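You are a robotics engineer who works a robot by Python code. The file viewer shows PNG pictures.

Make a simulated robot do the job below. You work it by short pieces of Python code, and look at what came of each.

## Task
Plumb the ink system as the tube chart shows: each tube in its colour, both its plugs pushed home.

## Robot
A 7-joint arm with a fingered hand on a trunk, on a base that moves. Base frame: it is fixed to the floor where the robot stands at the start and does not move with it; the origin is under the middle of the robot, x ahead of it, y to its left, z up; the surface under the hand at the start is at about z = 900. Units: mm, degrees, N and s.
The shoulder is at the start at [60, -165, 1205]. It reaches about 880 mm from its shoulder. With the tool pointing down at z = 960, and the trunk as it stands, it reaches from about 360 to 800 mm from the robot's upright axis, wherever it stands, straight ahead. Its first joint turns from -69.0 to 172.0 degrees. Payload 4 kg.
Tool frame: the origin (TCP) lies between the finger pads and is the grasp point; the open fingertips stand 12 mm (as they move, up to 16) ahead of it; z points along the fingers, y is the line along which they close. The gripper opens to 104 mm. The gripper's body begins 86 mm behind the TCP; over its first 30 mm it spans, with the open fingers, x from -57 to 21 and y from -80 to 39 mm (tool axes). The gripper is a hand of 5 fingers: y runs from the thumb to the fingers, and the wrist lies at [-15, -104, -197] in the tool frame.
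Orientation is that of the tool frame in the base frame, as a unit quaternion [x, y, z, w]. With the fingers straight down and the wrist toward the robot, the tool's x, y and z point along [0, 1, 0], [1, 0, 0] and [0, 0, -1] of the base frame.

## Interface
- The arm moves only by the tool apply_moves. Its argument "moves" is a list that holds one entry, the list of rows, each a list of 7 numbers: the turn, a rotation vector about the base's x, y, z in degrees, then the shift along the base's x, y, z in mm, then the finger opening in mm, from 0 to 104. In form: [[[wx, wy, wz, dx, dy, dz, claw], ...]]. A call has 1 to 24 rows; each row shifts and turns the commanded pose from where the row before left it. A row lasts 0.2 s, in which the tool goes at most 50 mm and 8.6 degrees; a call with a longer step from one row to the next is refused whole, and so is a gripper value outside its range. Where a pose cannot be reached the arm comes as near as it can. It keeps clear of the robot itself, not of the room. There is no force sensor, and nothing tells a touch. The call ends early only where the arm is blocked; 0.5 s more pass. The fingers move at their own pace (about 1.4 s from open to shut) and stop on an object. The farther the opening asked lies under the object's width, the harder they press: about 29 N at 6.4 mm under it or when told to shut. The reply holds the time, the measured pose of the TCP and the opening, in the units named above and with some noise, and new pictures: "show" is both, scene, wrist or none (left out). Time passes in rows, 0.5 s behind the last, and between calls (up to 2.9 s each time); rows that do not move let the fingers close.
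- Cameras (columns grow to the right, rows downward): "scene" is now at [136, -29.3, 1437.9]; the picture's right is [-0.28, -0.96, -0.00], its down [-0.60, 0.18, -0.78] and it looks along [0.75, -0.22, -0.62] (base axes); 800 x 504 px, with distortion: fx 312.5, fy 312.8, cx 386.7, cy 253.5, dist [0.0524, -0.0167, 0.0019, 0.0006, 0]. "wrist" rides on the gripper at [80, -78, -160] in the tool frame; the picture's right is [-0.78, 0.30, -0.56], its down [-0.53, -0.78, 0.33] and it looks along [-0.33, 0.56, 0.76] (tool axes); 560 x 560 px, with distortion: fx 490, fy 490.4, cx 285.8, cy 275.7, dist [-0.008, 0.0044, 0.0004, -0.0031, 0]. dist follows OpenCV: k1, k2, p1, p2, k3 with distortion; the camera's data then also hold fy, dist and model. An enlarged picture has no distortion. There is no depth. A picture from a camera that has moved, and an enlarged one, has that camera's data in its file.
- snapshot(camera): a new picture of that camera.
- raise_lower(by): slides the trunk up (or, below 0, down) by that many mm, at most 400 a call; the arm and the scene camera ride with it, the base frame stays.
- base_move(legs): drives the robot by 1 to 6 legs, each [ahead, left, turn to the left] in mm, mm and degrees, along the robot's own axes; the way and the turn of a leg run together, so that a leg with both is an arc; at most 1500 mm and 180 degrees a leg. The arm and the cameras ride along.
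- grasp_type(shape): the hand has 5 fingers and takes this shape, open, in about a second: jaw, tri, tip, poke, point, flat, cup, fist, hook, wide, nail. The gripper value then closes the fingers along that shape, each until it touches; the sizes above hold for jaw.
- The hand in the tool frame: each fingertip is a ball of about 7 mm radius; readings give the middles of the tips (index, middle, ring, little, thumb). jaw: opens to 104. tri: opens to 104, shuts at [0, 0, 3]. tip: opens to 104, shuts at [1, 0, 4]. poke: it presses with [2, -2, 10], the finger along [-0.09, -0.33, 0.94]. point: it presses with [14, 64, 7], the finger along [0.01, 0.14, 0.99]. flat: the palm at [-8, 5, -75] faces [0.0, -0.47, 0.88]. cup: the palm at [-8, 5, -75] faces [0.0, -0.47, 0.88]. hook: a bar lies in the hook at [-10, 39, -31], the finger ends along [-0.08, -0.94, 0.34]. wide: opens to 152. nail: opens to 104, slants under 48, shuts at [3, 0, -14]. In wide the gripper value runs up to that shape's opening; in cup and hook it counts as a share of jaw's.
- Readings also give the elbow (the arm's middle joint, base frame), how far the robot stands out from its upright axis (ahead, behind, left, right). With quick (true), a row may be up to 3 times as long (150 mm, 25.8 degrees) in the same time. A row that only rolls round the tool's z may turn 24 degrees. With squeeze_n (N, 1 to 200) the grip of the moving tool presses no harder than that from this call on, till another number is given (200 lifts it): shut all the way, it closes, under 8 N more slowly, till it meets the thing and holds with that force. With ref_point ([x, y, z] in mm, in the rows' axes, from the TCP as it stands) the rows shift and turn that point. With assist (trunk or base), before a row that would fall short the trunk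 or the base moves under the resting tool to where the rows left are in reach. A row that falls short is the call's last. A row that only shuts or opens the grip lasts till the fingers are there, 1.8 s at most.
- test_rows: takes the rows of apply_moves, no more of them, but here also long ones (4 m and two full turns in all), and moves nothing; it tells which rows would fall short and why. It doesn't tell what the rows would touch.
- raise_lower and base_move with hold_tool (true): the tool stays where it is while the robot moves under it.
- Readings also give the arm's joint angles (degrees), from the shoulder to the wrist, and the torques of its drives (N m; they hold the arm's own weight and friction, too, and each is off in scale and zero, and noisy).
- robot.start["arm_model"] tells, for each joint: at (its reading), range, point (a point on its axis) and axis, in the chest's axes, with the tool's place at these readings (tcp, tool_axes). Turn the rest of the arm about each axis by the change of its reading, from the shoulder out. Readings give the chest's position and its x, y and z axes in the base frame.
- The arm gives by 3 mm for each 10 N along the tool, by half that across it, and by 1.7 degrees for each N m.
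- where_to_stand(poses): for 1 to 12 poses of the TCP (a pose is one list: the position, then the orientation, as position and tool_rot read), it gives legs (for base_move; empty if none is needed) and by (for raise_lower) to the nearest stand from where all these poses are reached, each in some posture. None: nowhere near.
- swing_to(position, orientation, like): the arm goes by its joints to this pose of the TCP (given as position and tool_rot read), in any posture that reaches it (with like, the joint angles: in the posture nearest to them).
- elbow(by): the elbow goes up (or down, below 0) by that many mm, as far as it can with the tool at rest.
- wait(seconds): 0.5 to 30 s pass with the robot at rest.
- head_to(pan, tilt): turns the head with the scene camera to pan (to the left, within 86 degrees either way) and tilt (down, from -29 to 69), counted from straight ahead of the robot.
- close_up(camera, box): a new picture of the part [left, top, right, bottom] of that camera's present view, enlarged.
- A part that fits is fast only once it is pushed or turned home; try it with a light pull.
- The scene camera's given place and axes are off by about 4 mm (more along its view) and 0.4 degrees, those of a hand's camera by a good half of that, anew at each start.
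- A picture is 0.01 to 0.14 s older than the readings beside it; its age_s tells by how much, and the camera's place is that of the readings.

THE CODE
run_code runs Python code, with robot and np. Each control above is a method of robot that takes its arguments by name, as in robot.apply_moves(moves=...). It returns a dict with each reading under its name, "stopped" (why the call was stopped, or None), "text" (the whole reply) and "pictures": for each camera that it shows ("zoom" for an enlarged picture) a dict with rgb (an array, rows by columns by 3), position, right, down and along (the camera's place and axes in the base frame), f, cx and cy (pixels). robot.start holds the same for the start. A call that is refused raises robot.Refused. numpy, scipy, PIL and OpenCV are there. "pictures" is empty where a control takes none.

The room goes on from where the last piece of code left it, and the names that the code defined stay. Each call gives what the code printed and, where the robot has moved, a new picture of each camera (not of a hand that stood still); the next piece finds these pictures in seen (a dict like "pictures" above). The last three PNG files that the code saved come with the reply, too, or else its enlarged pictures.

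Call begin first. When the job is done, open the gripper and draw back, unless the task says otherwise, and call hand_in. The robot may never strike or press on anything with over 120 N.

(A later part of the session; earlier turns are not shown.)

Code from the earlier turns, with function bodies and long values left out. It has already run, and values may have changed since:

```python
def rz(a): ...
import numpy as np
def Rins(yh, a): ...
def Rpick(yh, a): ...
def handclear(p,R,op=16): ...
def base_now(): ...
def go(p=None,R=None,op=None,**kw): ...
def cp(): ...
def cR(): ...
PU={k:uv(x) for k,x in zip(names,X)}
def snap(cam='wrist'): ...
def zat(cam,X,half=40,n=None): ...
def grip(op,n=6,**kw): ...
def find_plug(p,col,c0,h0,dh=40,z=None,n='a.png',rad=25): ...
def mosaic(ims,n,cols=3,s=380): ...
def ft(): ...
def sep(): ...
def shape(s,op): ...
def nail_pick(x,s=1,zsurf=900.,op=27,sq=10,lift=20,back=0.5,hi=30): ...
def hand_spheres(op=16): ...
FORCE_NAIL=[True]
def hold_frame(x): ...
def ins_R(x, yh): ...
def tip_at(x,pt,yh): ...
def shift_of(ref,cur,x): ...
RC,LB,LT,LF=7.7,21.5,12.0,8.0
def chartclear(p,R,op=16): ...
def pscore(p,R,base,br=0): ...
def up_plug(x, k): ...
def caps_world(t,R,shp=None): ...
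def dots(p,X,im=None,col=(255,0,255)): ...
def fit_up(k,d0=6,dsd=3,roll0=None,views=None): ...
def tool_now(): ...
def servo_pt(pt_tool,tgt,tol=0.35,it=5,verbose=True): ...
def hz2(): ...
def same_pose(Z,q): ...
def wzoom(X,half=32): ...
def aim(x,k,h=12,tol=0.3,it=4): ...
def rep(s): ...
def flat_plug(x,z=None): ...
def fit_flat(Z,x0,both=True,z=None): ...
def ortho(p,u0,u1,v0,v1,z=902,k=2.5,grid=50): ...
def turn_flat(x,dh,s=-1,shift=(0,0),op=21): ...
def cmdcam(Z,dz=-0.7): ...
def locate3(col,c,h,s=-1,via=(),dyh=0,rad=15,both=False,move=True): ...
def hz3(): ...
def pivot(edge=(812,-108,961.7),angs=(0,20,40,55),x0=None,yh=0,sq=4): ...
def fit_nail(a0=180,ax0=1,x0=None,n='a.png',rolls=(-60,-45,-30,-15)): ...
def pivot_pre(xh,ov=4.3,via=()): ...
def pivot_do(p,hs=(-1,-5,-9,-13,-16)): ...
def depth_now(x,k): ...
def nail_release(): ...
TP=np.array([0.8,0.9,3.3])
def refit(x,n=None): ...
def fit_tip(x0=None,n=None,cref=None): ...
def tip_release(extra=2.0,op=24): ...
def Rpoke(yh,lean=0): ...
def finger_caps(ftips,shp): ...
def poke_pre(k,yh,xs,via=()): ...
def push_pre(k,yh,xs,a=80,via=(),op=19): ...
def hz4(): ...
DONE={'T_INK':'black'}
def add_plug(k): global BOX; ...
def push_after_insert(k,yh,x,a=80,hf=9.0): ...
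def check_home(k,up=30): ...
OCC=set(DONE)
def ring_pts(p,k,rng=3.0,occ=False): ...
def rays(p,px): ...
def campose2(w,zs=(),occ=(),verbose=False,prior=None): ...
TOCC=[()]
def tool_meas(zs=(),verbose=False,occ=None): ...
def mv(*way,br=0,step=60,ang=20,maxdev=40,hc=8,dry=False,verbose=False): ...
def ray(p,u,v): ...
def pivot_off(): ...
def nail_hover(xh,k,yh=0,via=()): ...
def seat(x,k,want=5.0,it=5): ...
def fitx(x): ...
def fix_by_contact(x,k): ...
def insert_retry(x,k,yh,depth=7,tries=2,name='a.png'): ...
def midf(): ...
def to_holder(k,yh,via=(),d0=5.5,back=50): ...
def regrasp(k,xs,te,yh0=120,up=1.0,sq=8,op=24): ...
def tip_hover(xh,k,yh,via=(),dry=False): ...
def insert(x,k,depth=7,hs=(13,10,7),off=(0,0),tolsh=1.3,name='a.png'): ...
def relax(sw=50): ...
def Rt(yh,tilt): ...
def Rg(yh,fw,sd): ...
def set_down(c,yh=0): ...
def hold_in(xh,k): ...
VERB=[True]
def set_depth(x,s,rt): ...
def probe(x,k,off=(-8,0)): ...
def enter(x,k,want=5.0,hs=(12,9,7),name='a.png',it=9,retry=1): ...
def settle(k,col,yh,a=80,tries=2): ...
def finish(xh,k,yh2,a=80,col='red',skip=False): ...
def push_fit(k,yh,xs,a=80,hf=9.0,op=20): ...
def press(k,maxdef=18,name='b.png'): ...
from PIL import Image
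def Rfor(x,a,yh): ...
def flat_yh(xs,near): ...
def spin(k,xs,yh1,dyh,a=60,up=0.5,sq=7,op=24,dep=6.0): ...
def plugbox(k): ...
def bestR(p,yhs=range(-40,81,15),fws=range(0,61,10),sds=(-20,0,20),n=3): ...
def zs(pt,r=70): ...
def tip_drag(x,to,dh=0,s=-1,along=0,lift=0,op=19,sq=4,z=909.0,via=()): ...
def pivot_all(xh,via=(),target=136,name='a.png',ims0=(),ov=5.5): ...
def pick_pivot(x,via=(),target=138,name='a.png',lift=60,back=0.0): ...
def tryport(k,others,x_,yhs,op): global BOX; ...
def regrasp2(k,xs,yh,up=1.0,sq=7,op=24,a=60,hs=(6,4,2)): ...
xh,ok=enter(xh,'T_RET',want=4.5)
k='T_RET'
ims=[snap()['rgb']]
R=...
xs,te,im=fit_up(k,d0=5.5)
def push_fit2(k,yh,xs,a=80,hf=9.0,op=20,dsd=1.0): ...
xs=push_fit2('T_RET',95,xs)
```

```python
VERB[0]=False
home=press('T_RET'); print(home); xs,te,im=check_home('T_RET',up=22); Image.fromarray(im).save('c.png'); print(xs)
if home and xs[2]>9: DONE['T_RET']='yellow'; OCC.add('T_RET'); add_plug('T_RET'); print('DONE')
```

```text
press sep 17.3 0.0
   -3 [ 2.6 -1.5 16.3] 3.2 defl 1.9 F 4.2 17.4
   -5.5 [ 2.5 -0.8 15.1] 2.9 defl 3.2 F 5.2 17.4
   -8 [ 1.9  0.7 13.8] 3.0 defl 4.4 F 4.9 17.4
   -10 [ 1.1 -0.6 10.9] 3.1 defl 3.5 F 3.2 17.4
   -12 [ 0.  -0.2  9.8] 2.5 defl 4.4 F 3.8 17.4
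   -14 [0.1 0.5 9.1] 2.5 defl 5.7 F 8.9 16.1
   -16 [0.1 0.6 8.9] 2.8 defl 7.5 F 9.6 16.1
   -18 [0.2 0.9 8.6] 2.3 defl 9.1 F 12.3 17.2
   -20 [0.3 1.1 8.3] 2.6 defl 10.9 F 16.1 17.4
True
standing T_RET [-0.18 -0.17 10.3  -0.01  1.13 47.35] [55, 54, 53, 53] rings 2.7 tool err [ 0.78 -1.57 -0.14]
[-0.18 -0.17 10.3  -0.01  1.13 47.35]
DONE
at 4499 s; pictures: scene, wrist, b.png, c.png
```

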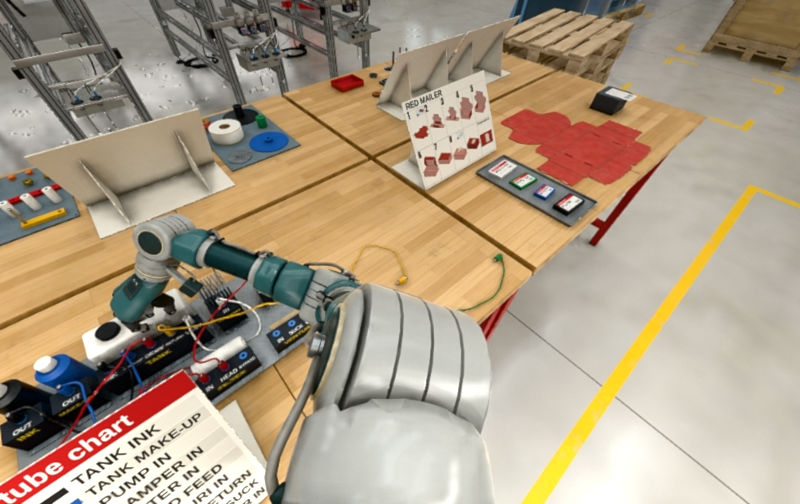

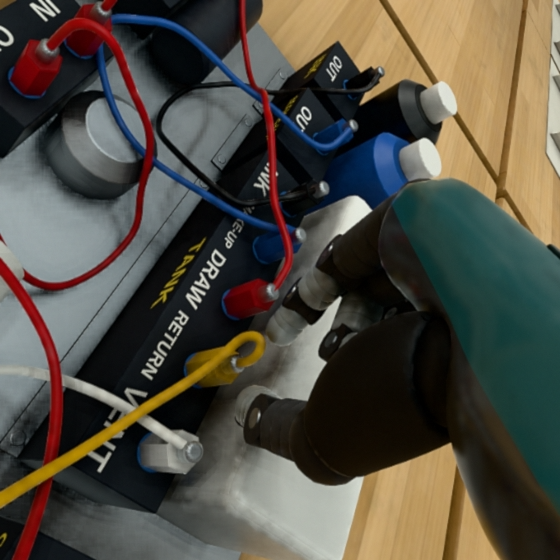

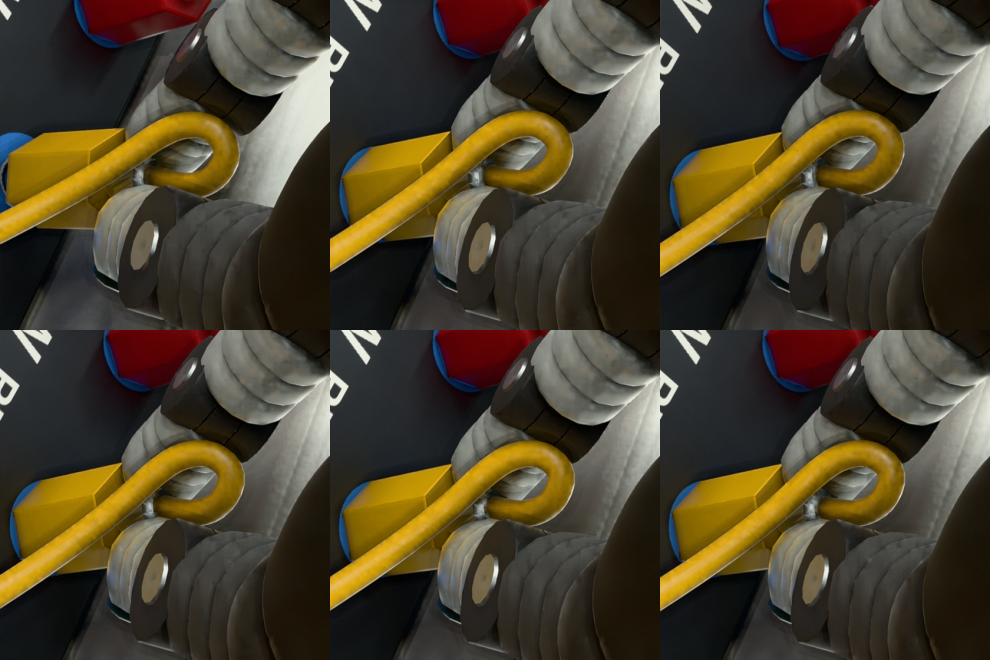

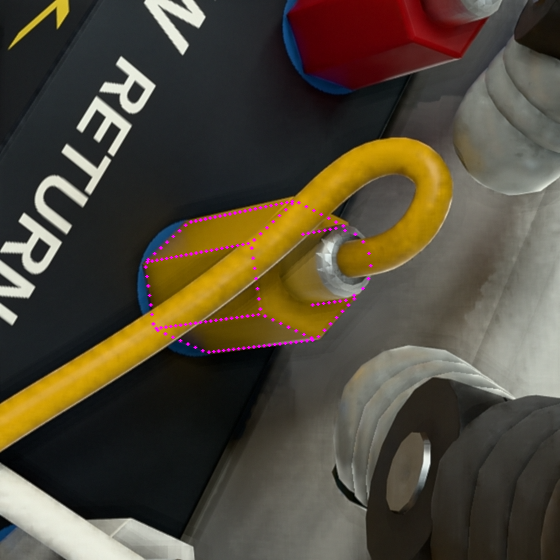

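```python
go(cp()+[0,0,50]); VERB[0]=True
mv(([760,80,1120.],Rins(80,75)),([690,-120,1130.],Rpick(40,0)))
im1=snap()['rgb']; Image.fromarray(zs([740,20,960],140)).save('b.png')
shape('nail',25); FORCE_NAIL[0]=True
mv(([620,-400,1100.],Rpick(30,0)))
Image.fromarray(ortho(snap(),500,860,-480,-120,k=2.0)).save('a.png'); Image.fromarray(im1).save('c.png');Image.fromarray(zs([740,20,960],140)).save('b.png')
```

```text
plan n 6 cost 38 dev 1 clear 68 minjm 21 qend [-23.  29.  62. 123.  60. -93. -20.]
plan n 5 cost 17 dev 1 clear 170 minjm 22 qend [-44.  25.  91.  93.  78. -89. -52.]
at 4517 s; pictures: scene, wrist, a.png, c.png, b.png
```

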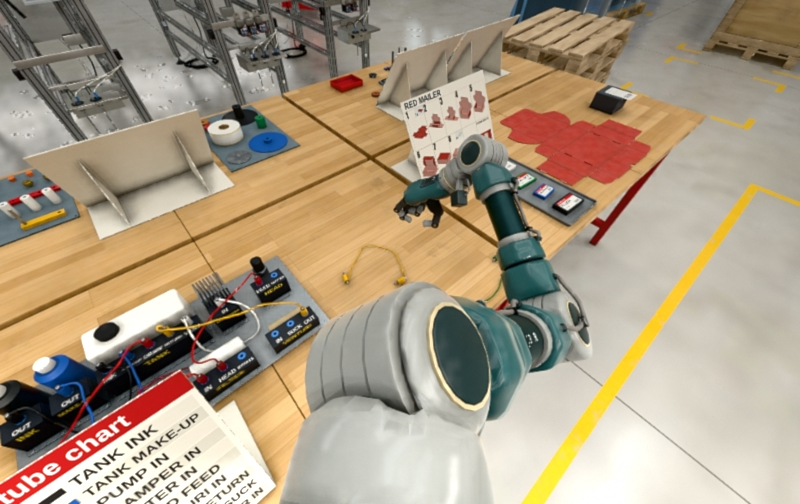

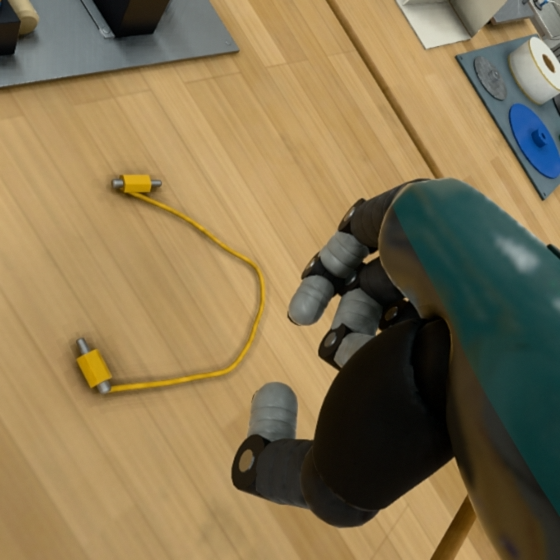

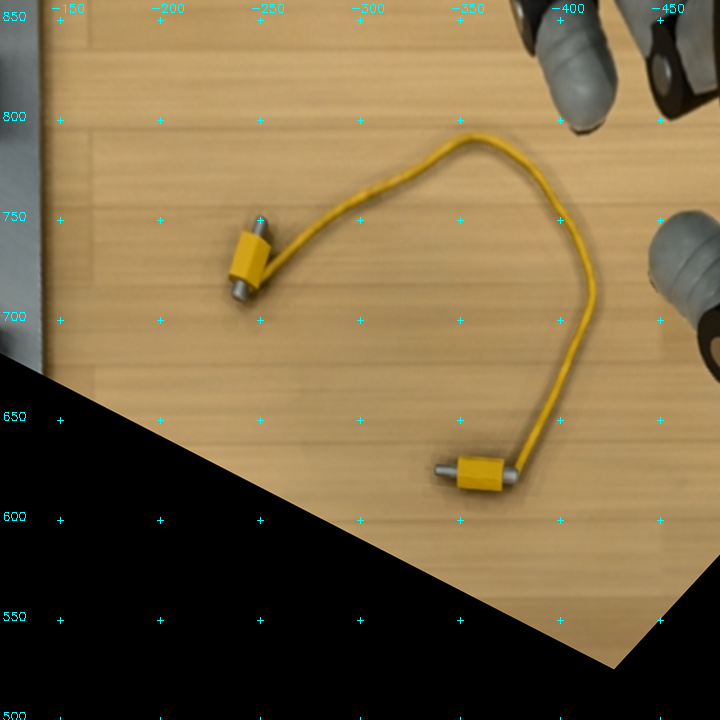

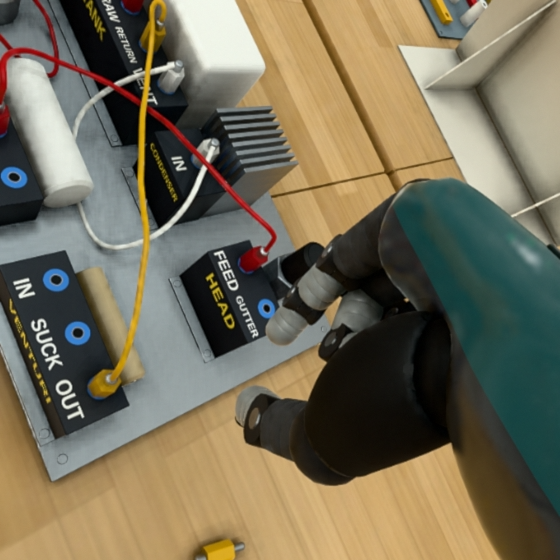

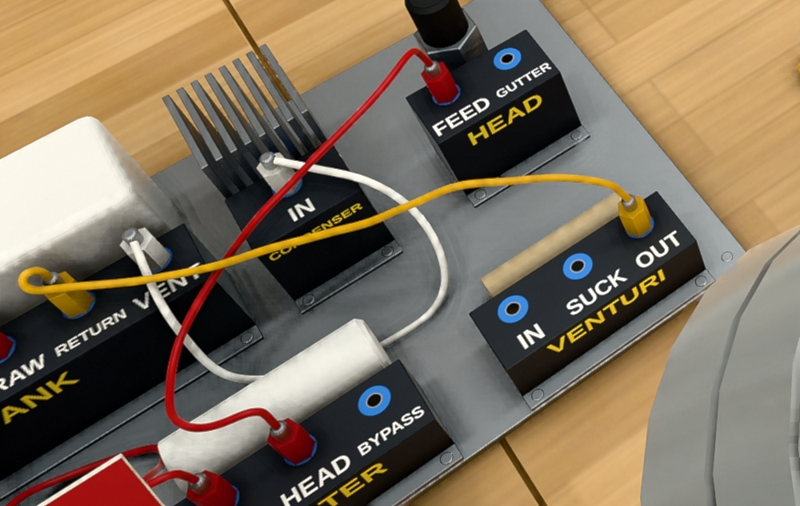

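```python
x,im=locate3('yellow',[623,-360],90,s=1,both=True); Image.fromarray(im).save('b.png'); print(x); assert abs(x[2]-90)<15
ok=nail_pick(x,s=1,back=0.5,lift=40,sq=8,op=25); assert ok
mv(([570,-280,990.],Rpick(10,0)),([560,-150,985.],Rpick(10,0)),([580,-40,965.],Rpick(-10,0))); print(sep())
set_down([582,-25],yh=-20)
mv(([600,-60,1050.],Rpick(10,0)),([590,-260,1100.],Rpick(35,0)))
Image.fromarray(ortho(snap(),480,820,-400,100,k=1.8)).save('a.png')
```

```text
plan n 3 cost 13 dev 1 clear 87 minjm 25 qend [-32.  12.  80.  97.  52. -68. -29.]
flat [ 621.19 -360.12   85.98] [109, 83]
flat [ 620.92 -358.68   85.77] [110]
flat [ 621.24 -358.86   85.81] [108]
[ 621.12 -359.22   85.85]
nail F 0.8 sep 25.8 -> 23.4 [[4.1, 10.4, -14.8], [1.4, -13.0, -16.1]]
plan n 7 cost 164 dev 4 clear 48 minjm 9 qend [-38.  10.  17. 133.  -9. -74.  50.]
21.0
plan n 1 cost 20 dev 1 clear 14 minjm 14 qend [-33.  12.  11. 130. -17. -81.  64.]
plan n 7 cost 257 dev 2 clear 16 minjm 2 qend [-41.  14.  83. 120.  74. -89. -39.]
at 4556 s; pictures: scene, wrist, b.png, a.png
```

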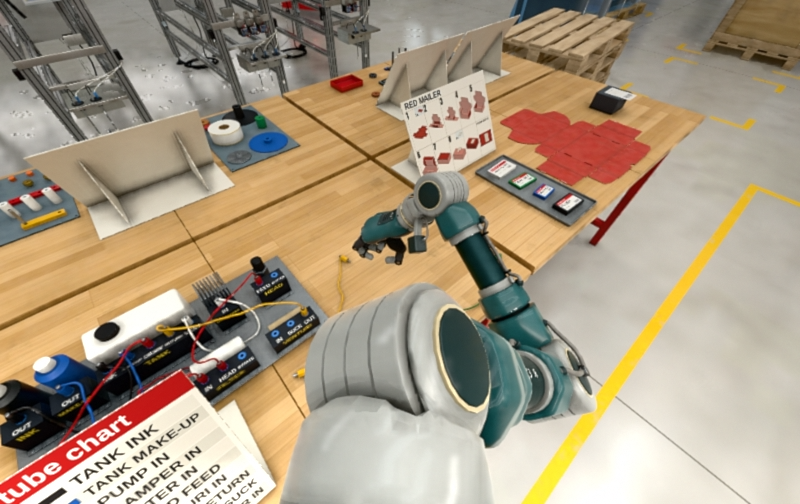

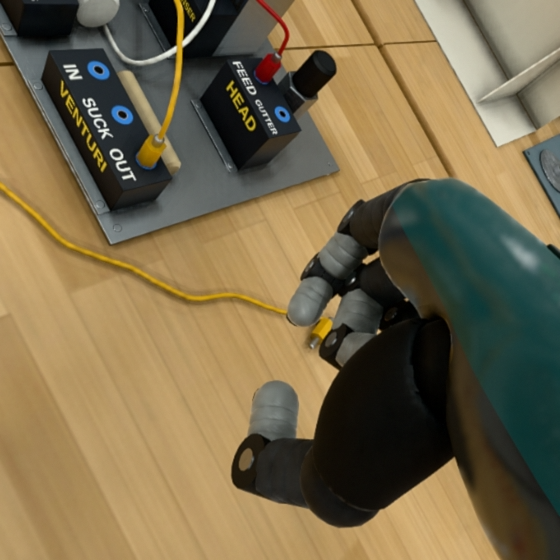

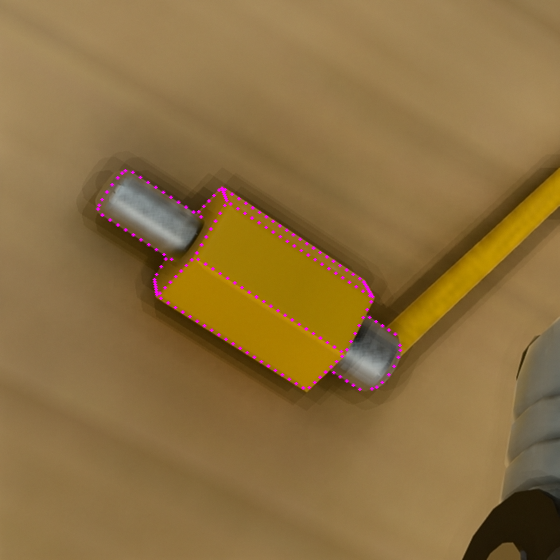

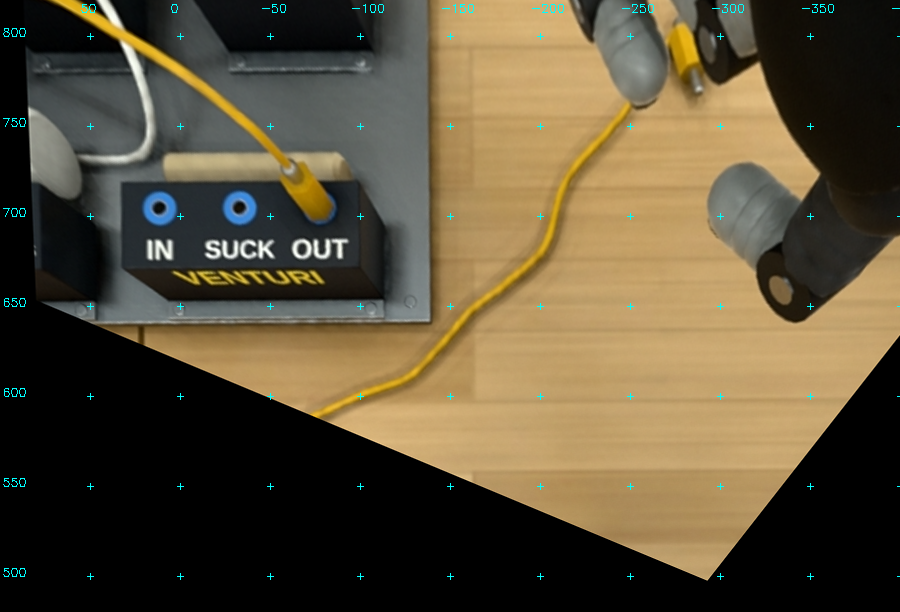

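```python
S=zat('scene',[582,-20,907],45); xx,sc=find_plug(S,'yellow',[582,-20],80,25,n=None,rad=25); print(xx,sc)
x,im=locate3('yellow',xx[:2],xx[2] if abs(xx[2]-80)<30 else 80,s=-1,via=[([570,-170,1070.],Rpick(70,0)),([570,-70,1040.],Rpick(115,0))],both=True); Image.fromarray(im).save('a.png'); print(x)
```

```text
[574.62 -18.73  70.84] 163.27547935384095
plan n 8 cost 45 dev 4 clear 59 minjm 22 qend [ -12.   58.   -4.  104.   91.  -92. -106.]
flat [575.01 -20.1   70.47] [91, 70]
flat [574.93 -20.59  70.48] [90]
flat [574.98 -21.28  70.36] [92]
[574.97 -20.66  70.44]
at 4566 s; pictures: scene, wrist, a.png
```

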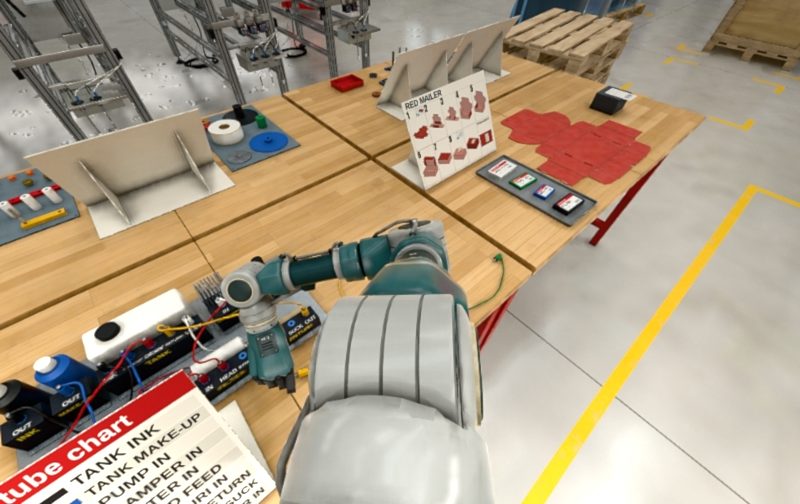

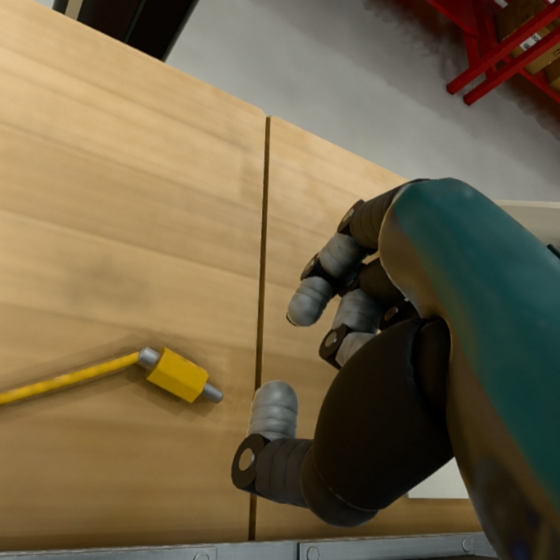

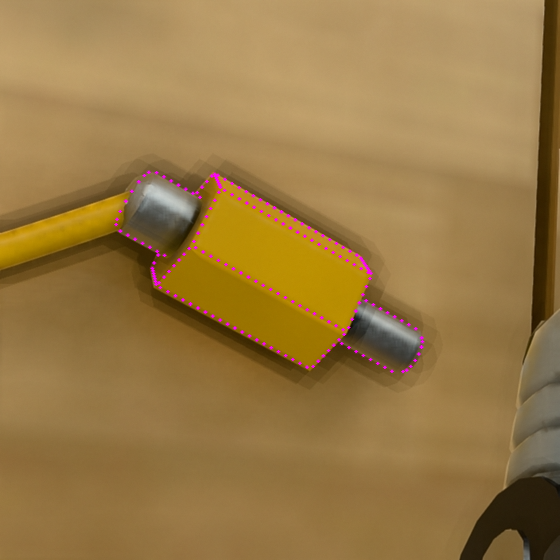

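```python
xh=pick_pivot(x,via=[([585,-90,1020.],Rpick(115,0)),([640,-190,1030.],Rpick(55,0)),([750,-160,1040.],Rpick(10,0))],target=136); print(xh,sep())
```

```text
nail F -0.4 sep 24.7 -> 25.1 [[3.5, 11.4, -14.5], [2.2, -13.7, -14.7]]
nail fit [  1.82   0.14 -10.63 181.77   0.82 -49.  ] [(62, 182), (62, 182), (61, 182), (61, 181), (60, 180), (59, 183)] lat -3.7 ax 0.9 sep 25.1
plan n 12 cost 69 dev 4 clear 35 minjm 25 qend [ -6.  24.  43.  99.  18. -72.   8.]
nail fit [  2.02   0.05 -10.35 181.98  -1.13 -45.4 ] [(68, 182), (67, 182), (67, 182), (65, 180), (59, 176), (49, 175)] lat -4.0 ax 0.7 sep 26.3
 bias [-0.47  0.8  -1.71] 3 L 18.3 D 12.8 h0 4.4
nail fit [  1.97   0.08 -12.13 157.22   0.03 -38.06] [(65, 157), (65, 157), (64, 157), (64, 157), (45, 153), (45, 153)] lat -1.7 ax 1.6 sep 25.9
nail fit [  1.84   0.09 -12.85 144.07  -1.69 -35.44] [(58, 144), (58, 144), (57, 144), (57, 144), (57, 144), (36, 142)] lat -0.6 ax 1.6 sep 23.8
nail fit [  1.35   0.04 -12.76 138.7   -2.03 -37.61] [(47, 139), (47, 138), (47, 138), (36, 136), (30, 135), (17, 131)] lat -0.2 ax 2.1 sep 23.8
nail fit [  1.54   0.14 -12.48 143.48  -1.39 -36.5 ] [(54, 143), (53, 143), (52, 143), (48, 141), (47, 141), (36, 141)] lat -0.7 ax 2.1 sep 23.8
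[  1.54   0.14 -12.48 143.48  -1.39 -36.5 ] 23.799999999999997
at 4600 s; pictures: scene, wrist, a.png
```

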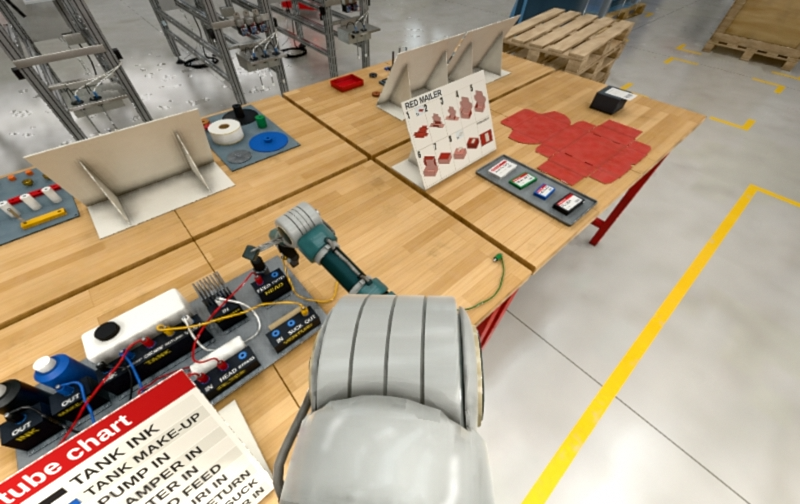

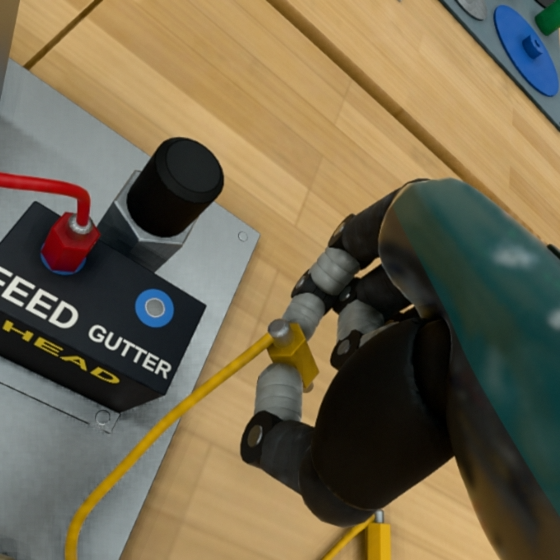

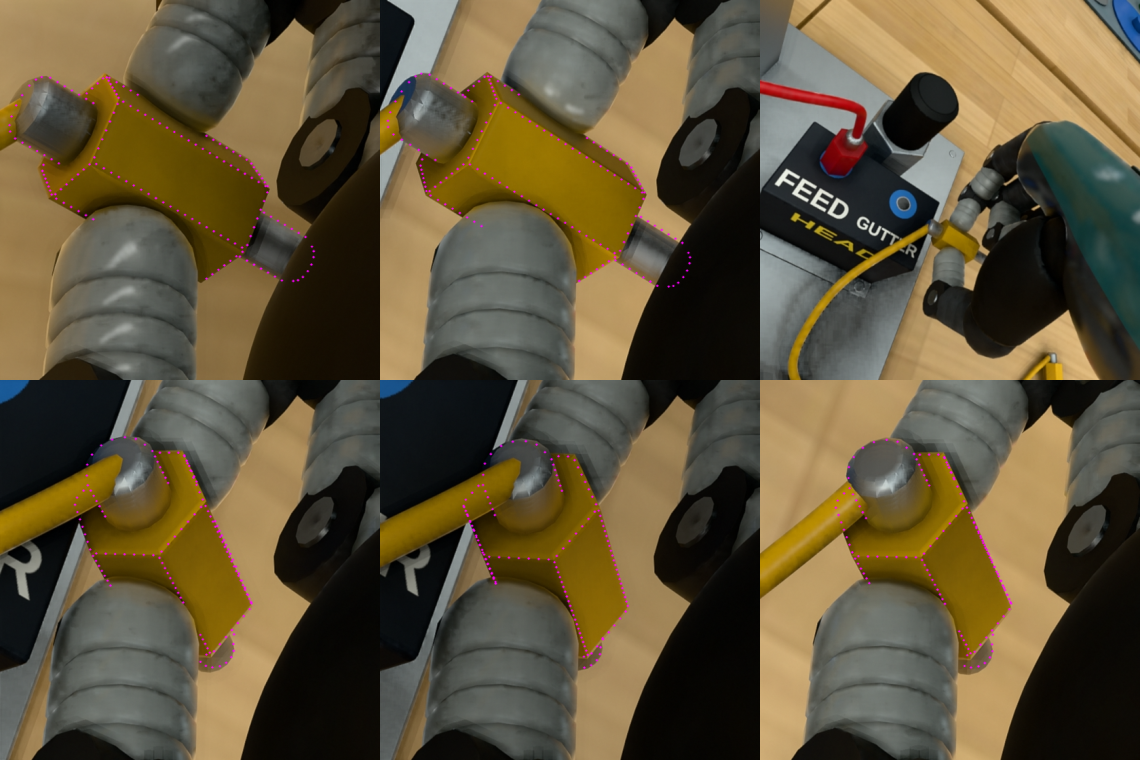

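```python
Y2P=np.array([[683,-93,968],[692,-78,985],[706,-55,990],[722,-28,992],[745,20,992],[780,90,992],[805,150,1000]],float)
def polyd(P_,L):
    t=np.linspace(0,len(L)-1,120); D=np.c_[tuple(np.interp(t,range(len(L)),L[:,i]) for i in range(3))]; return np.linalg.norm(P_[:,None]-D[None],axis=2).min(1)
def y2clear(p,R,op=11):
    H=hand_spheres(op); return polyd(H[:,:3]@R.T+p,Y2P)-H[:,3]-2
for yh in (-10,0,8,15,25,35):
    p,R=tip_at(xh,PU['F_BYP']+[0,0,-6],yh); hc=handclear(p,R,11); yc=y2clear(p,R); print(yh,round(pscore(p,R,base_now())),hc.min().round(1),hc.argmin(),'Y2',yc.min().round(),yc.argmin())
for yh in (-45,-30,-15,0):
    p,R=tip_at(xh,PU['H_GUT']+[0,0,-6],yh); hc=handclear(p,R,11); yc=y2clear(p,R); print('HG',yh,round(pscore(p,R,base_now())),hc.min().round(1),hc.argmin(),'Y2',yc.min().round(),yc.argmin())
for k_ in ('V_IN','V_SUCK'):
  for yh in (15,30,45,60):
    p,R=tip_at(xh,PU[k_]+[0,0,-6],yh); hc=handclear(p,R,11); yc=y2clear(p,R); print(k_,yh,round(pscore(p,R,base_now())),hc.min().round(1),hc.argmin(),'Y2',yc.min().round(),yc.argmin())
```

```text
-10 27 -4.8 13 Y2 16.0 14
0 29 3.1 10 Y2 4.0 14
8 30 3.3 10 Y2 -5.0 14
15 25 4.1 10 Y2 -12.0 14
25 18 8.2 12 Y2 -21.0 14
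35 17 2.9 12 Y2 -28.0 14
HG -45 30 6.0 9 Y2 29.0 17
HG -30 30 9.8 0 Y2 53.0 17
HG -15 30 7.1 0 Y2 70.0 7
HG 0 30 1.7 1 Y2 76.0 5
V_IN 15 30 -2.5 10 Y2 -10.0 14
V_IN 30 30 -1.9 16 Y2 -4.0 7
V_IN 45 30 2.8 7 Y2 -13.0 7
V_IN 60 29 11.3 5 Y2 -6.0 6
V_SUCK 15 30 -5.6 9 Y2 12.0 6
V_SUCK 30 30 -0.1 6 Y2 4.0 6
V_SUCK 45 30 -3.8 6 Y2 -2.0 6
V_SUCK 60 28 -2.6 5 Y2 -0.0 6
at 4600 s; pictures: none, as the robot has not moved
```

```python
xh,im=nail_hover(xh,'F_BYP',yh=2,via=[([750,-160,1040.],Rpick(0,0)),([650,-130,1045.],Rpick(10,0)),([650,0,1045.],Rpick(10,0))]); Image.fromarray(im).save('a.png'); print(xh,sep())
```

```text
score 30 clear 3.0
plan n 11 cost 148 dev 4 clear 42 minjm 9 qend [-25.  12.  31. 109.  64. -40.  16.]
nail fit [  1.53   0.01 -12.34 148.14  -4.48 -37.64] [(70, 148), (63, 147), (59, 146), (59, 145)] lat -1.0 ax 2.1 sep 23.5
[  1.53   0.01 -12.34 148.14  -4.48 -37.64] 23.5
at 4614 s; pictures: scene, wrist, a.png
```

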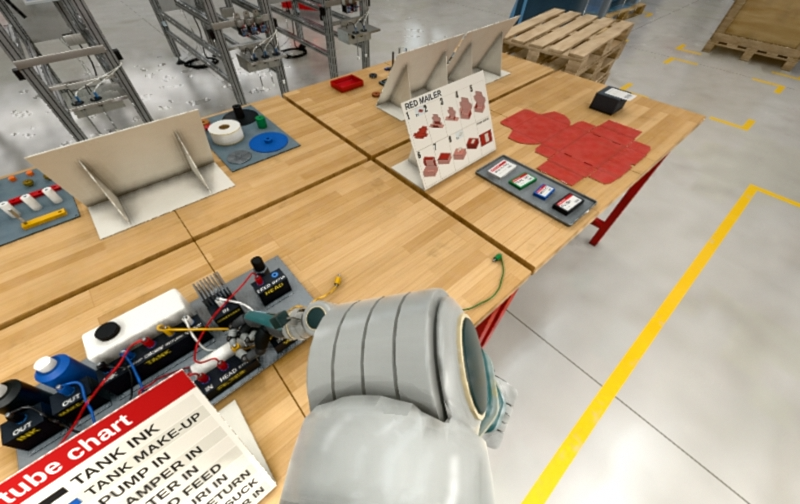

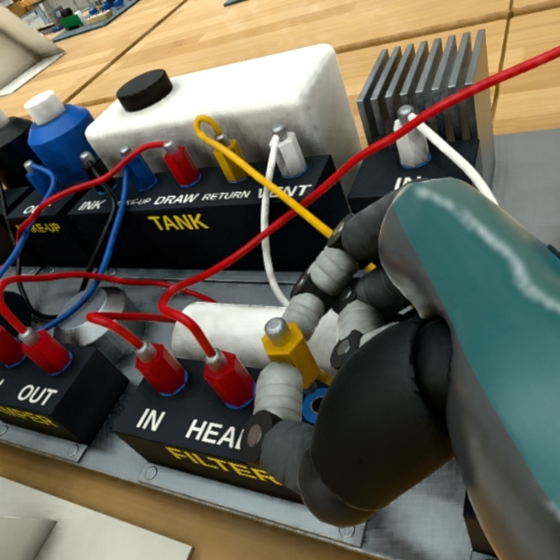

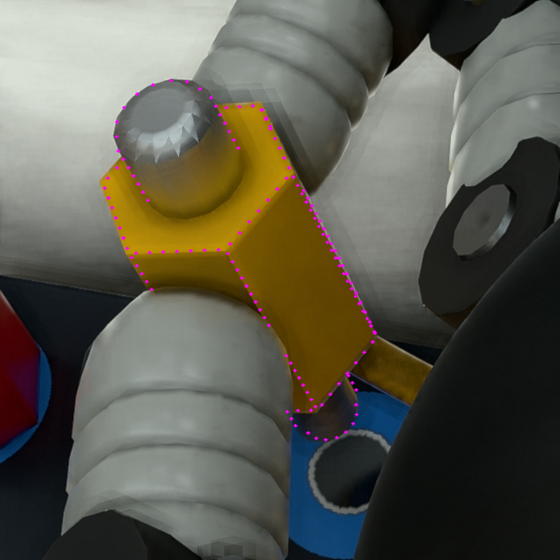

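```python
for yh in (-4,0,4,8,12,16):
    p,R=tip_at(xh,PU['F_BYP']+[0,0,-5],yh); hc=handclear(p,R,11); yc=y2clear(p,R); print(yh,round(pscore(p,R,base_now())),np.sort(hc)[:3].round(1),np.argsort(hc)[:3],'Y2',yc.min().round(),yc.argmin())
Image.fromarray(zs([690,-60,940],130)).save('a.png')
```

```text
-4 27 [2.5 3.2 6.3] [13 10 15] Y2 9.0 14
0 29 [3.  6.3 6.6] [10 15 13] Y2 4.0 14
4 30 [ 3.1  6.4 10.7] [10 15 13] Y2 -1.0 14
8 27 [ 3.4  7.9 10.5] [10 15  9] Y2 -5.0 14
12 23 [ 3.9 10.1 10.5] [10  9  5] Y2 -10.0 14
16 19 [4.7 9.3 9.5] [10 17  9] Y2 -14.0 14
at 4614 s; pictures: a.png
```

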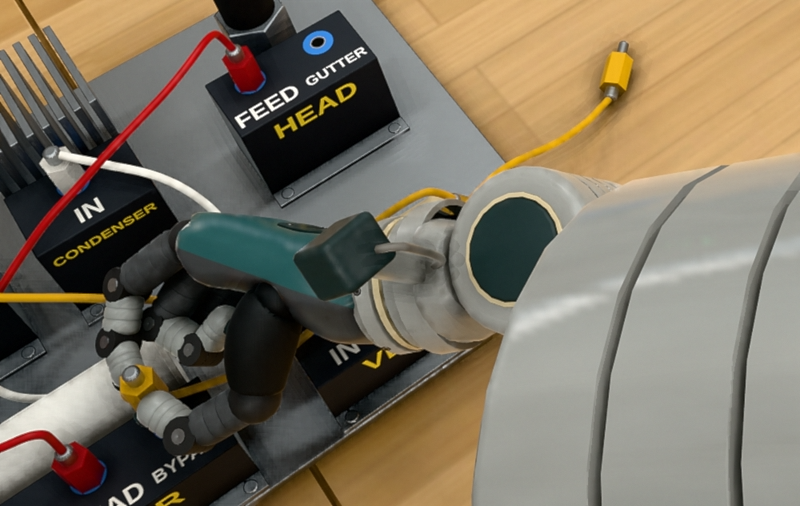

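```python
xh,ok=enter(xh,'F_BYP'); print(ok,sep())
```

```text
bias [-0.62 -0.74  0.56] sd [0.08 0.16 0.59] n 2.6 tilt [-0.25 -0.23]
  h 4 [-1.1   0.46  3.39] 2.8
  h 3 [0.36 0.41 2.09] 2.3
nail fit [  1.96  -0.07 -12.58 150.39  -6.14 -36.12] [(68, 150), (68, 150), (67, 150), (67, 151)] lat -1.1 ax 1.6 sep 23.2
  tip [-0.69 -0.7  -0.4 ] depth 1.3 tilt [-1.7 -2.8] slip 0.5 defl 1.0 2.1
nail fit [  2.06  -0.06 -12.62 150.07  -6.52 -36.02] [(68, 150), (67, 150), (67, 149), (66, 149)] lat -1.1 ax 1.5 sep 23.2
  tip [-0.49 -0.74 -1.1 ] depth 1.9 tilt [-2.  -2.5] slip 0.6 defl 1.6 2.7
nail fit [  2.28   0.06 -12.63 148.99  -6.15 -35.31] [(68, 149), (68, 149), (66, 148), (65, 149)] lat -1.2 ax 1.3 sep 23.2
  tip [-0.32 -0.58 -1.5 ] depth 2.0 tilt [-1.5 -1.4] slip 0.8 defl 2.4 2.8
nail fit [  2.32   0.1  -12.61 148.46  -5.9  -35.2 ] [(67, 148), (67, 149), (65, 148), (63, 148)] lat -1.2 ax 1.3 sep 23.2
  tip [-0.15 -0.52 -1.68] depth 2.1 tilt [-1.3 -0.9] slip 0.8 defl 3.6 2.8
nail fit [  2.64   0.05 -12.94 147.51  -5.72 -34.57] [(66, 148), (66, 148), (62, 148), (57, 146)] lat -1.1 ax 0.9 sep 23.2
  tip [-0.61  1.72 -0.42] depth -0.3 tilt [-0.8 -0.2] slip 1.3 defl 5.8 0
  rim
nail fit [  1.73  -0.11 -12.62 149.4   -4.43 -37.42] [(68, 149), (66, 149), (66, 149), (61, 148)] lat -0.9 ax 1.8 sep 24.8
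 bias [-2.32 -0.71 -0.68] sd [0.35 0.2  0.22] n 3.1 tilt [-0.15 -0.13]
  h 4 [0.84 0.1  4.49] 2.2
  h 3 [ 0.75 -0.13  3.18] 2.2
  h 2.2 [0.41 0.53 2.75] 2.5
nail fit [  2.01  -0.08 -12.42 150.68  -5.1  -37.07] [(68, 151), (68, 151), (66, 150), (65, 152)] lat -1.2 ax 1.6 sep 22.9
  tip [-0.67 -0.66  0.25] depth 0.6 tilt [-0.5 -1.7] slip 0.2 defl 2.0 2.2
nail fit [  2.04  -0.07 -12.39 151.25  -5.43 -36.64] [(69, 151), (69, 151), (68, 151), (66, 151)] lat -1.3 ax 1.6 sep 22.9
  tip [-0.63 -0.62 -0.42] depth 1.2 tilt [-0.7 -2.4] slip 0.2 defl 2.7 1.9
nail fit [  2.13  -0.06 -12.48 150.85  -5.46 -36.09] [(68, 151), (68, 150), (67, 151), (67, 150)] lat -1.3 ax 1.5 sep 22.9
  tip [-0.33 -0.68 -0.66] depth 1.3 tilt [-0.8 -2.1] slip 0.3 defl 3.8 2.7
  rim
nail fit [  1.76  -0.33 -12.57 151.09  -4.03 -38.06] [(67, 151), (67, 151), (62, 150), (58, 149)] lat -1.0 ax 1.8 sep 22.7
False 22.700000000000003
at 4627 s; pictures: scene, wrist, a.png
```

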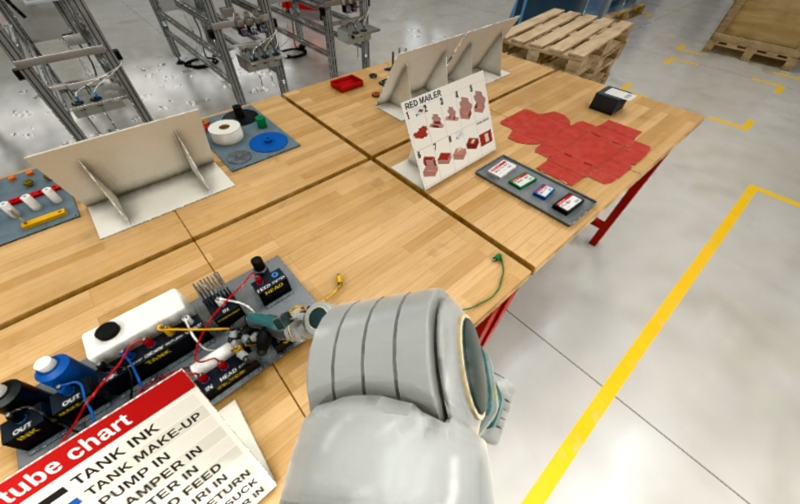

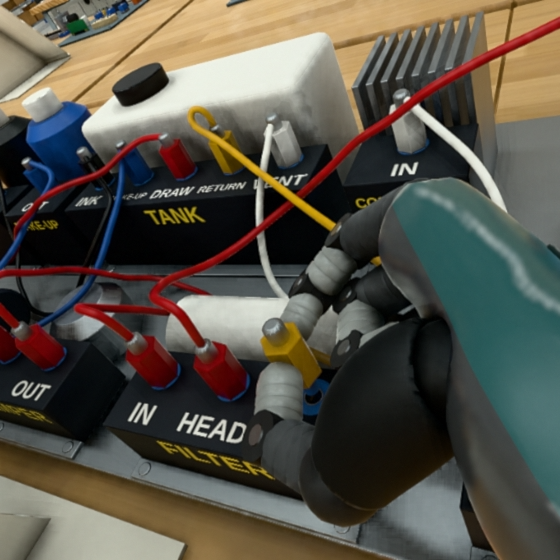

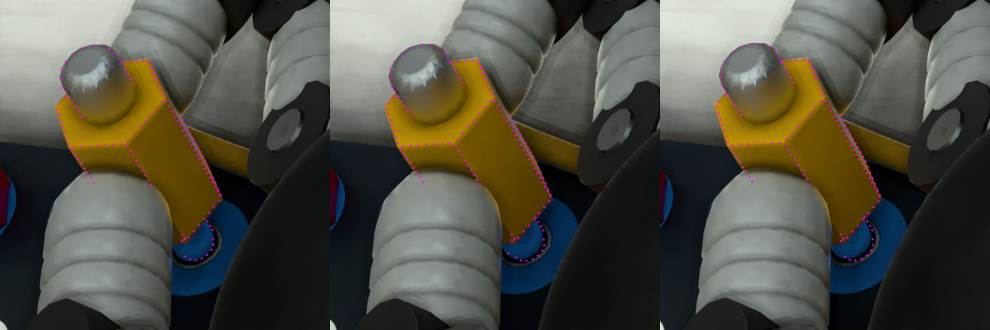

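```python
print(xh,cp(),cR().round(2))
for yh in (-4,0,4,8,12,16,22,30):
    p,R=tip_at(xh,PU['F_BYP']+[0,0,-1.5],yh); hc=handclear(p,R,11); yc=y2clear(p,R); print(yh,round(pscore(p,R,base_now())),np.sort(hc)[:4].round(1),np.argsort(hc)[:4],'Y2',yc.min().round(),yc.argmin())
p,R=tip_at(xh,PU['F_BYP']+[0,0,-1.5],2); H=hand_spheres(11); print(np.c_[np.arange(len(H)),H[:,:3]@R.T+p,H[:,3],handclear(p,R,11)].round())
Image.fromarray(zs([690,0,950],90)).save('a.png')
```

```text
[  1.76  -0.33 -12.57 151.09  -4.03 -38.06] [683.19  76.3  959.71] [[-0.08  1.    0.01]
 [ 0.51  0.03  0.86]
 [ 0.86  0.08 -0.51]]
-4 27 [ 3.4  4.3  4.8 11. ] [13 10 15  9] Y2 7.0 14
0 30 [ 4.1  4.8  7.4 11. ] [10 15 13  9] Y2 3.0 14
4 30 [ 4.2  5.  10.9 11.4] [10 15  9 13] Y2 -2.0 14
8 25 [ 4.5  6.7 10.6 12.9] [10 15  9  8] Y2 -7.0 14
12 21 [ 5.1  9.8 10.2 12.6] [10 15  9 17] Y2 -11.0 14
16 17 [ 5.5  5.9  9.7 12.5] [17 10  9 12] Y2 -15.0 14
22 12 [-2.4  8.5  8.8  9. ] [17 10  9 12] Y2 -21.0 14
30 9 [-5.2  4.7  5.9  8.4] [17 12 18  9] Y2 -26.0 14
[[   0.  692.   66.  962.    7.   17.]
 [   1.  709.   66.  963.    8.   18.]
 [   2.  724.   48.  975.    8.   30.]
 [   3.  709.    7. 1001.   15.   50.]
 [   4.  670.   64.  961.    8.   15.]
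 [   5.  647.   60.  961.   10.   14.]
 [   6.  646.   28.  977.   15.   29.]
 [   7.  640.    1.  990.   24.   29.]
 [   8.  686.   46.  958.    8.   13.]
 [   9.  684.   32.  948.    8.   11.]
 [  10.  683.   19.  941.    8.    4.]
 [  11.  714.   47.  959.    8.   15.]
 [  12.  712.   31.  948.    8.   19.]
 [  13.  709.   16.  938.    8.    9.]
 [  14.  691.  -18.  987.   30.   19.]
 [  15.  693.  -24.  960.   17.    5.]
 [  16.  648.  -33.  991.   38.   16.]
 [  17.  618.  -60. 1004.   42.   32.]
 [  18.  579. -107. 1026.   62.   52.]
 [  19.  592.  -31. 1098.   28.  123.]
 [  20.  592.  -53. 1078.   18.  125.]]
at 4627 s; pictures: a.png
```

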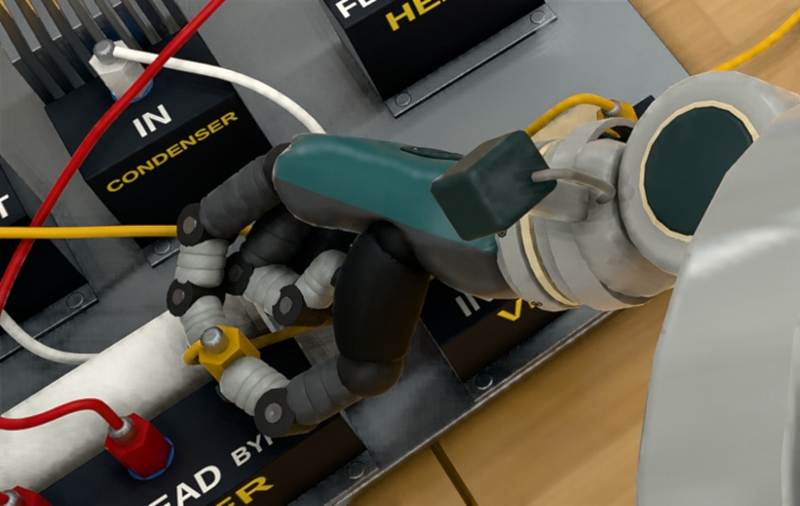

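```python
xf=xh.copy(); xf[3]-=5.5; R=ins_R(xf,7); p=PU['F_BYP']+[0,0,13]-R@hold_frame(xh)[0]
hc=handclear(p-[0,0,18],R,11); print(np.sort(hc)[:4].round(1),np.argsort(hc)[:4],y2clear(p-[0,0,18],R).min())
go(p,R,step=4); xh,im=fitx(xh)
xh,ok=enter(xh,'F_BYP',retry=0,it=10); print(ok,sep())
```

```text
[ 5.3  9.6 10.7 10.7] [10  9  5 15] -2.4626803746309847
nail fit [  1.75  -0.29 -12.57 151.14  -3.87 -38.08] [(66, 151), (66, 151), (66, 151), (55, 149)] lat -1.0 ax 1.8 sep 22.7
 bias [-1.23 -1.18 -0.38] sd [0.48 0.08 0.3 ] n 2.9 tilt [ 0.46 -5.43]
  h 4 [1.51 0.89 3.73] 2.9
  h 3 [0.7  0.08 2.36] 2.5
  h 2.2 [0.38 0.5  1.99] 2.4
nail fit [  2.97  -0.25 -13.02 147.3   -5.29 -37.22] [(70, 147), (69, 147), (69, 147), (69, 147)] lat -1.2 ax 0.6 sep 23.6
  tip [0.41 0.85 1.61] depth -2.5 tilt [-1.2 -1.8] slip 1.3 defl 2.3 2.7
  rim
nail fit [  1.32   0.55 -11.4  149.87  -2.08 -38.34] [(64, 150), (64, 150), (63, 150), (58, 149)] lat -1.8 ax 2.7 sep 23.3
False 23.299999999999997
at 4634 s; pictures: scene, wrist, a.png
```

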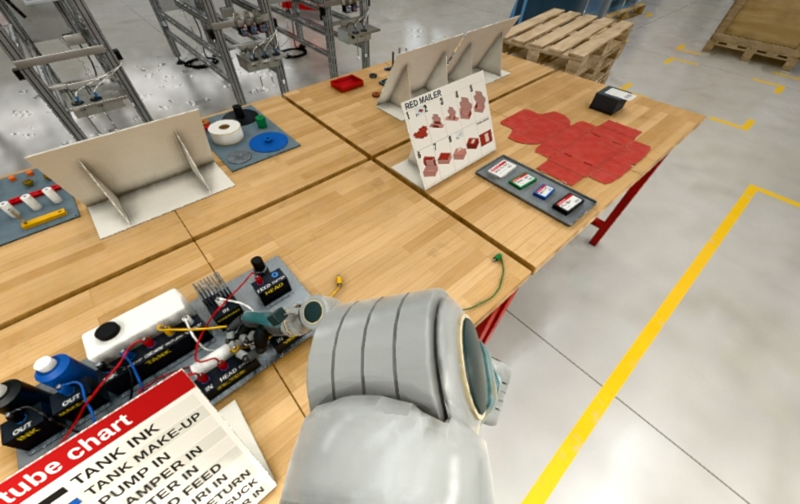

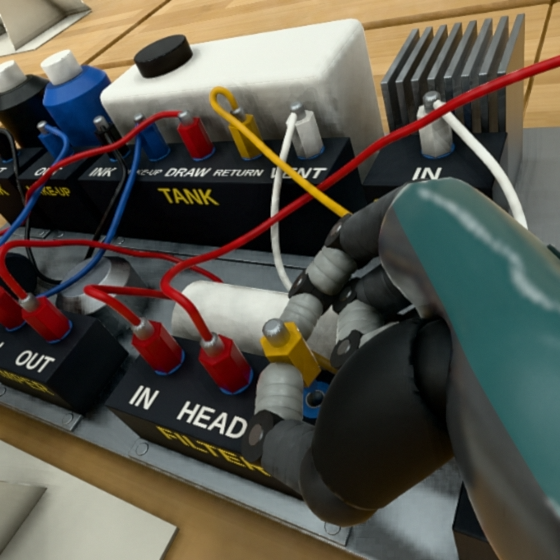

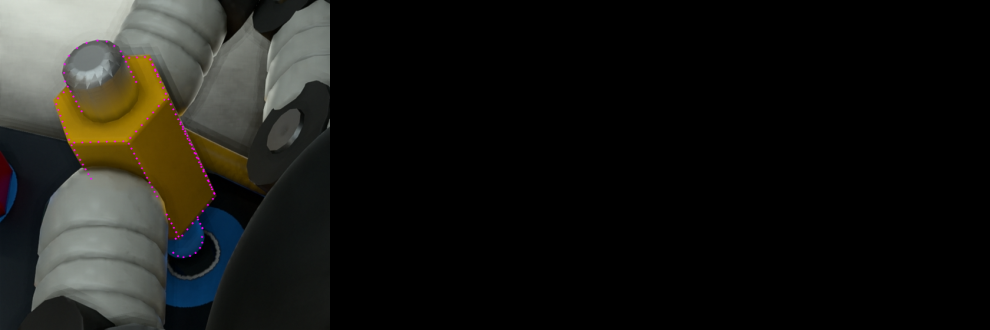

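```python
xf=xh.copy(); xf[3]-=4.5; R=ins_R(xf,7); p=PU['F_BYP']+[0,0,13]-R@hold_frame(xh)[0]
go(p,R,step=4); xh,im=fitx(xh)
xh,ok=enter(xh,'F_BYP',retry=0,it=10); print(ok,sep())
```

```text
nail fit [  1.38   0.49 -11.51 149.74  -1.97 -38.32] [(65, 150), (65, 150), (63, 150), (57, 148)] lat -1.7 ax 2.6 sep 23.3
 bias [-0.44 -0.24 -1.33] sd [0.35 0.67 0.39] n 2.3 tilt [ 0.74 -4.24]
  h 4 [-0.57 -0.62  3.68] 2.8
  h 3 [ 0.8  -0.13  3.19] 2.8
  h 2.2 [ 0.86 -0.69  2.54] 2.9
nail fit [  1.73   0.57 -11.73 148.99  -1.36 -37.97] [(62, 149), (62, 149), (62, 149), (60, 150)] lat -1.7 ax 2.2 sep 23.3
  tip [-0.48  0.58 -0.08] depth -0.0 tilt [ 1.5 -3.5] slip 0.4 defl 1.4 0
nail fit [  1.82   0.56 -11.77 148.95  -1.47 -37.35] [(62, 149), (61, 149), (61, 149), (61, 148)] lat -1.7 ax 2.2 sep 23.3
  tip [-0.41  0.62 -0.51] depth 0.3 tilt [ 1.4 -3.5] slip 0.5 defl 2.3 0
nail fit [  2.21   0.58 -11.89 149.85  -2.47 -36.51] [(65, 150), (65, 150), (64, 150), (64, 150)] lat -1.8 ax 1.7 sep 23.8
  tip [ 0.45 -0.22 -2.35] depth 2.1 tilt [ 0.2 -4.5] slip 0.9 defl 1.4 3.3
nail fit [  2.16   0.58 -11.89 147.93  -1.62 -36.89] [(63, 148), (63, 148), (63, 148), (63, 148)] lat -1.7 ax 1.8 sep 23.8
  tip [ 0.26 -0.16 -2.46] depth 2.3 tilt [ 0.8 -2.5] slip 0.9 defl 1.9 3.1
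nail fit [  2.39   0.56 -12.05 146.62  -1.55 -36.79] [(58, 147), (58, 147), (57, 146), (57, 147)] lat -1.7 ax 1.6 sep 23.8
  tip [ 0.49 -0.09 -4.72] depth 4.4 tilt [ 0.8 -1.1] slip 1.1 defl 0.8 3.1
nail fit [  2.44   0.59 -11.9  145.35  -2.11 -36.68] [(60, 145), (60, 145), (60, 145), (56, 145)] lat -1.8 ax 1.7 sep 23.4
  tip [ 0.25 -0.02 -5.12] depth 5.0 tilt [0.1 0. ] slip 1.1 defl 1.8 3.1
nail fit [  2.76   0.6  -11.98 145.3   -2.32 -36.52] [(56, 145), (55, 146), (54, 146), (54, 144)] lat -1.9 ax 1.4 sep 23.4
  tip [ 0.29 -0.07 -5.37] depth 5.2 tilt [-0.  0.] slip 1.4 defl 2.7 2.7
True 23.4
at 4642 s; pictures: scene, wrist, a.png
```

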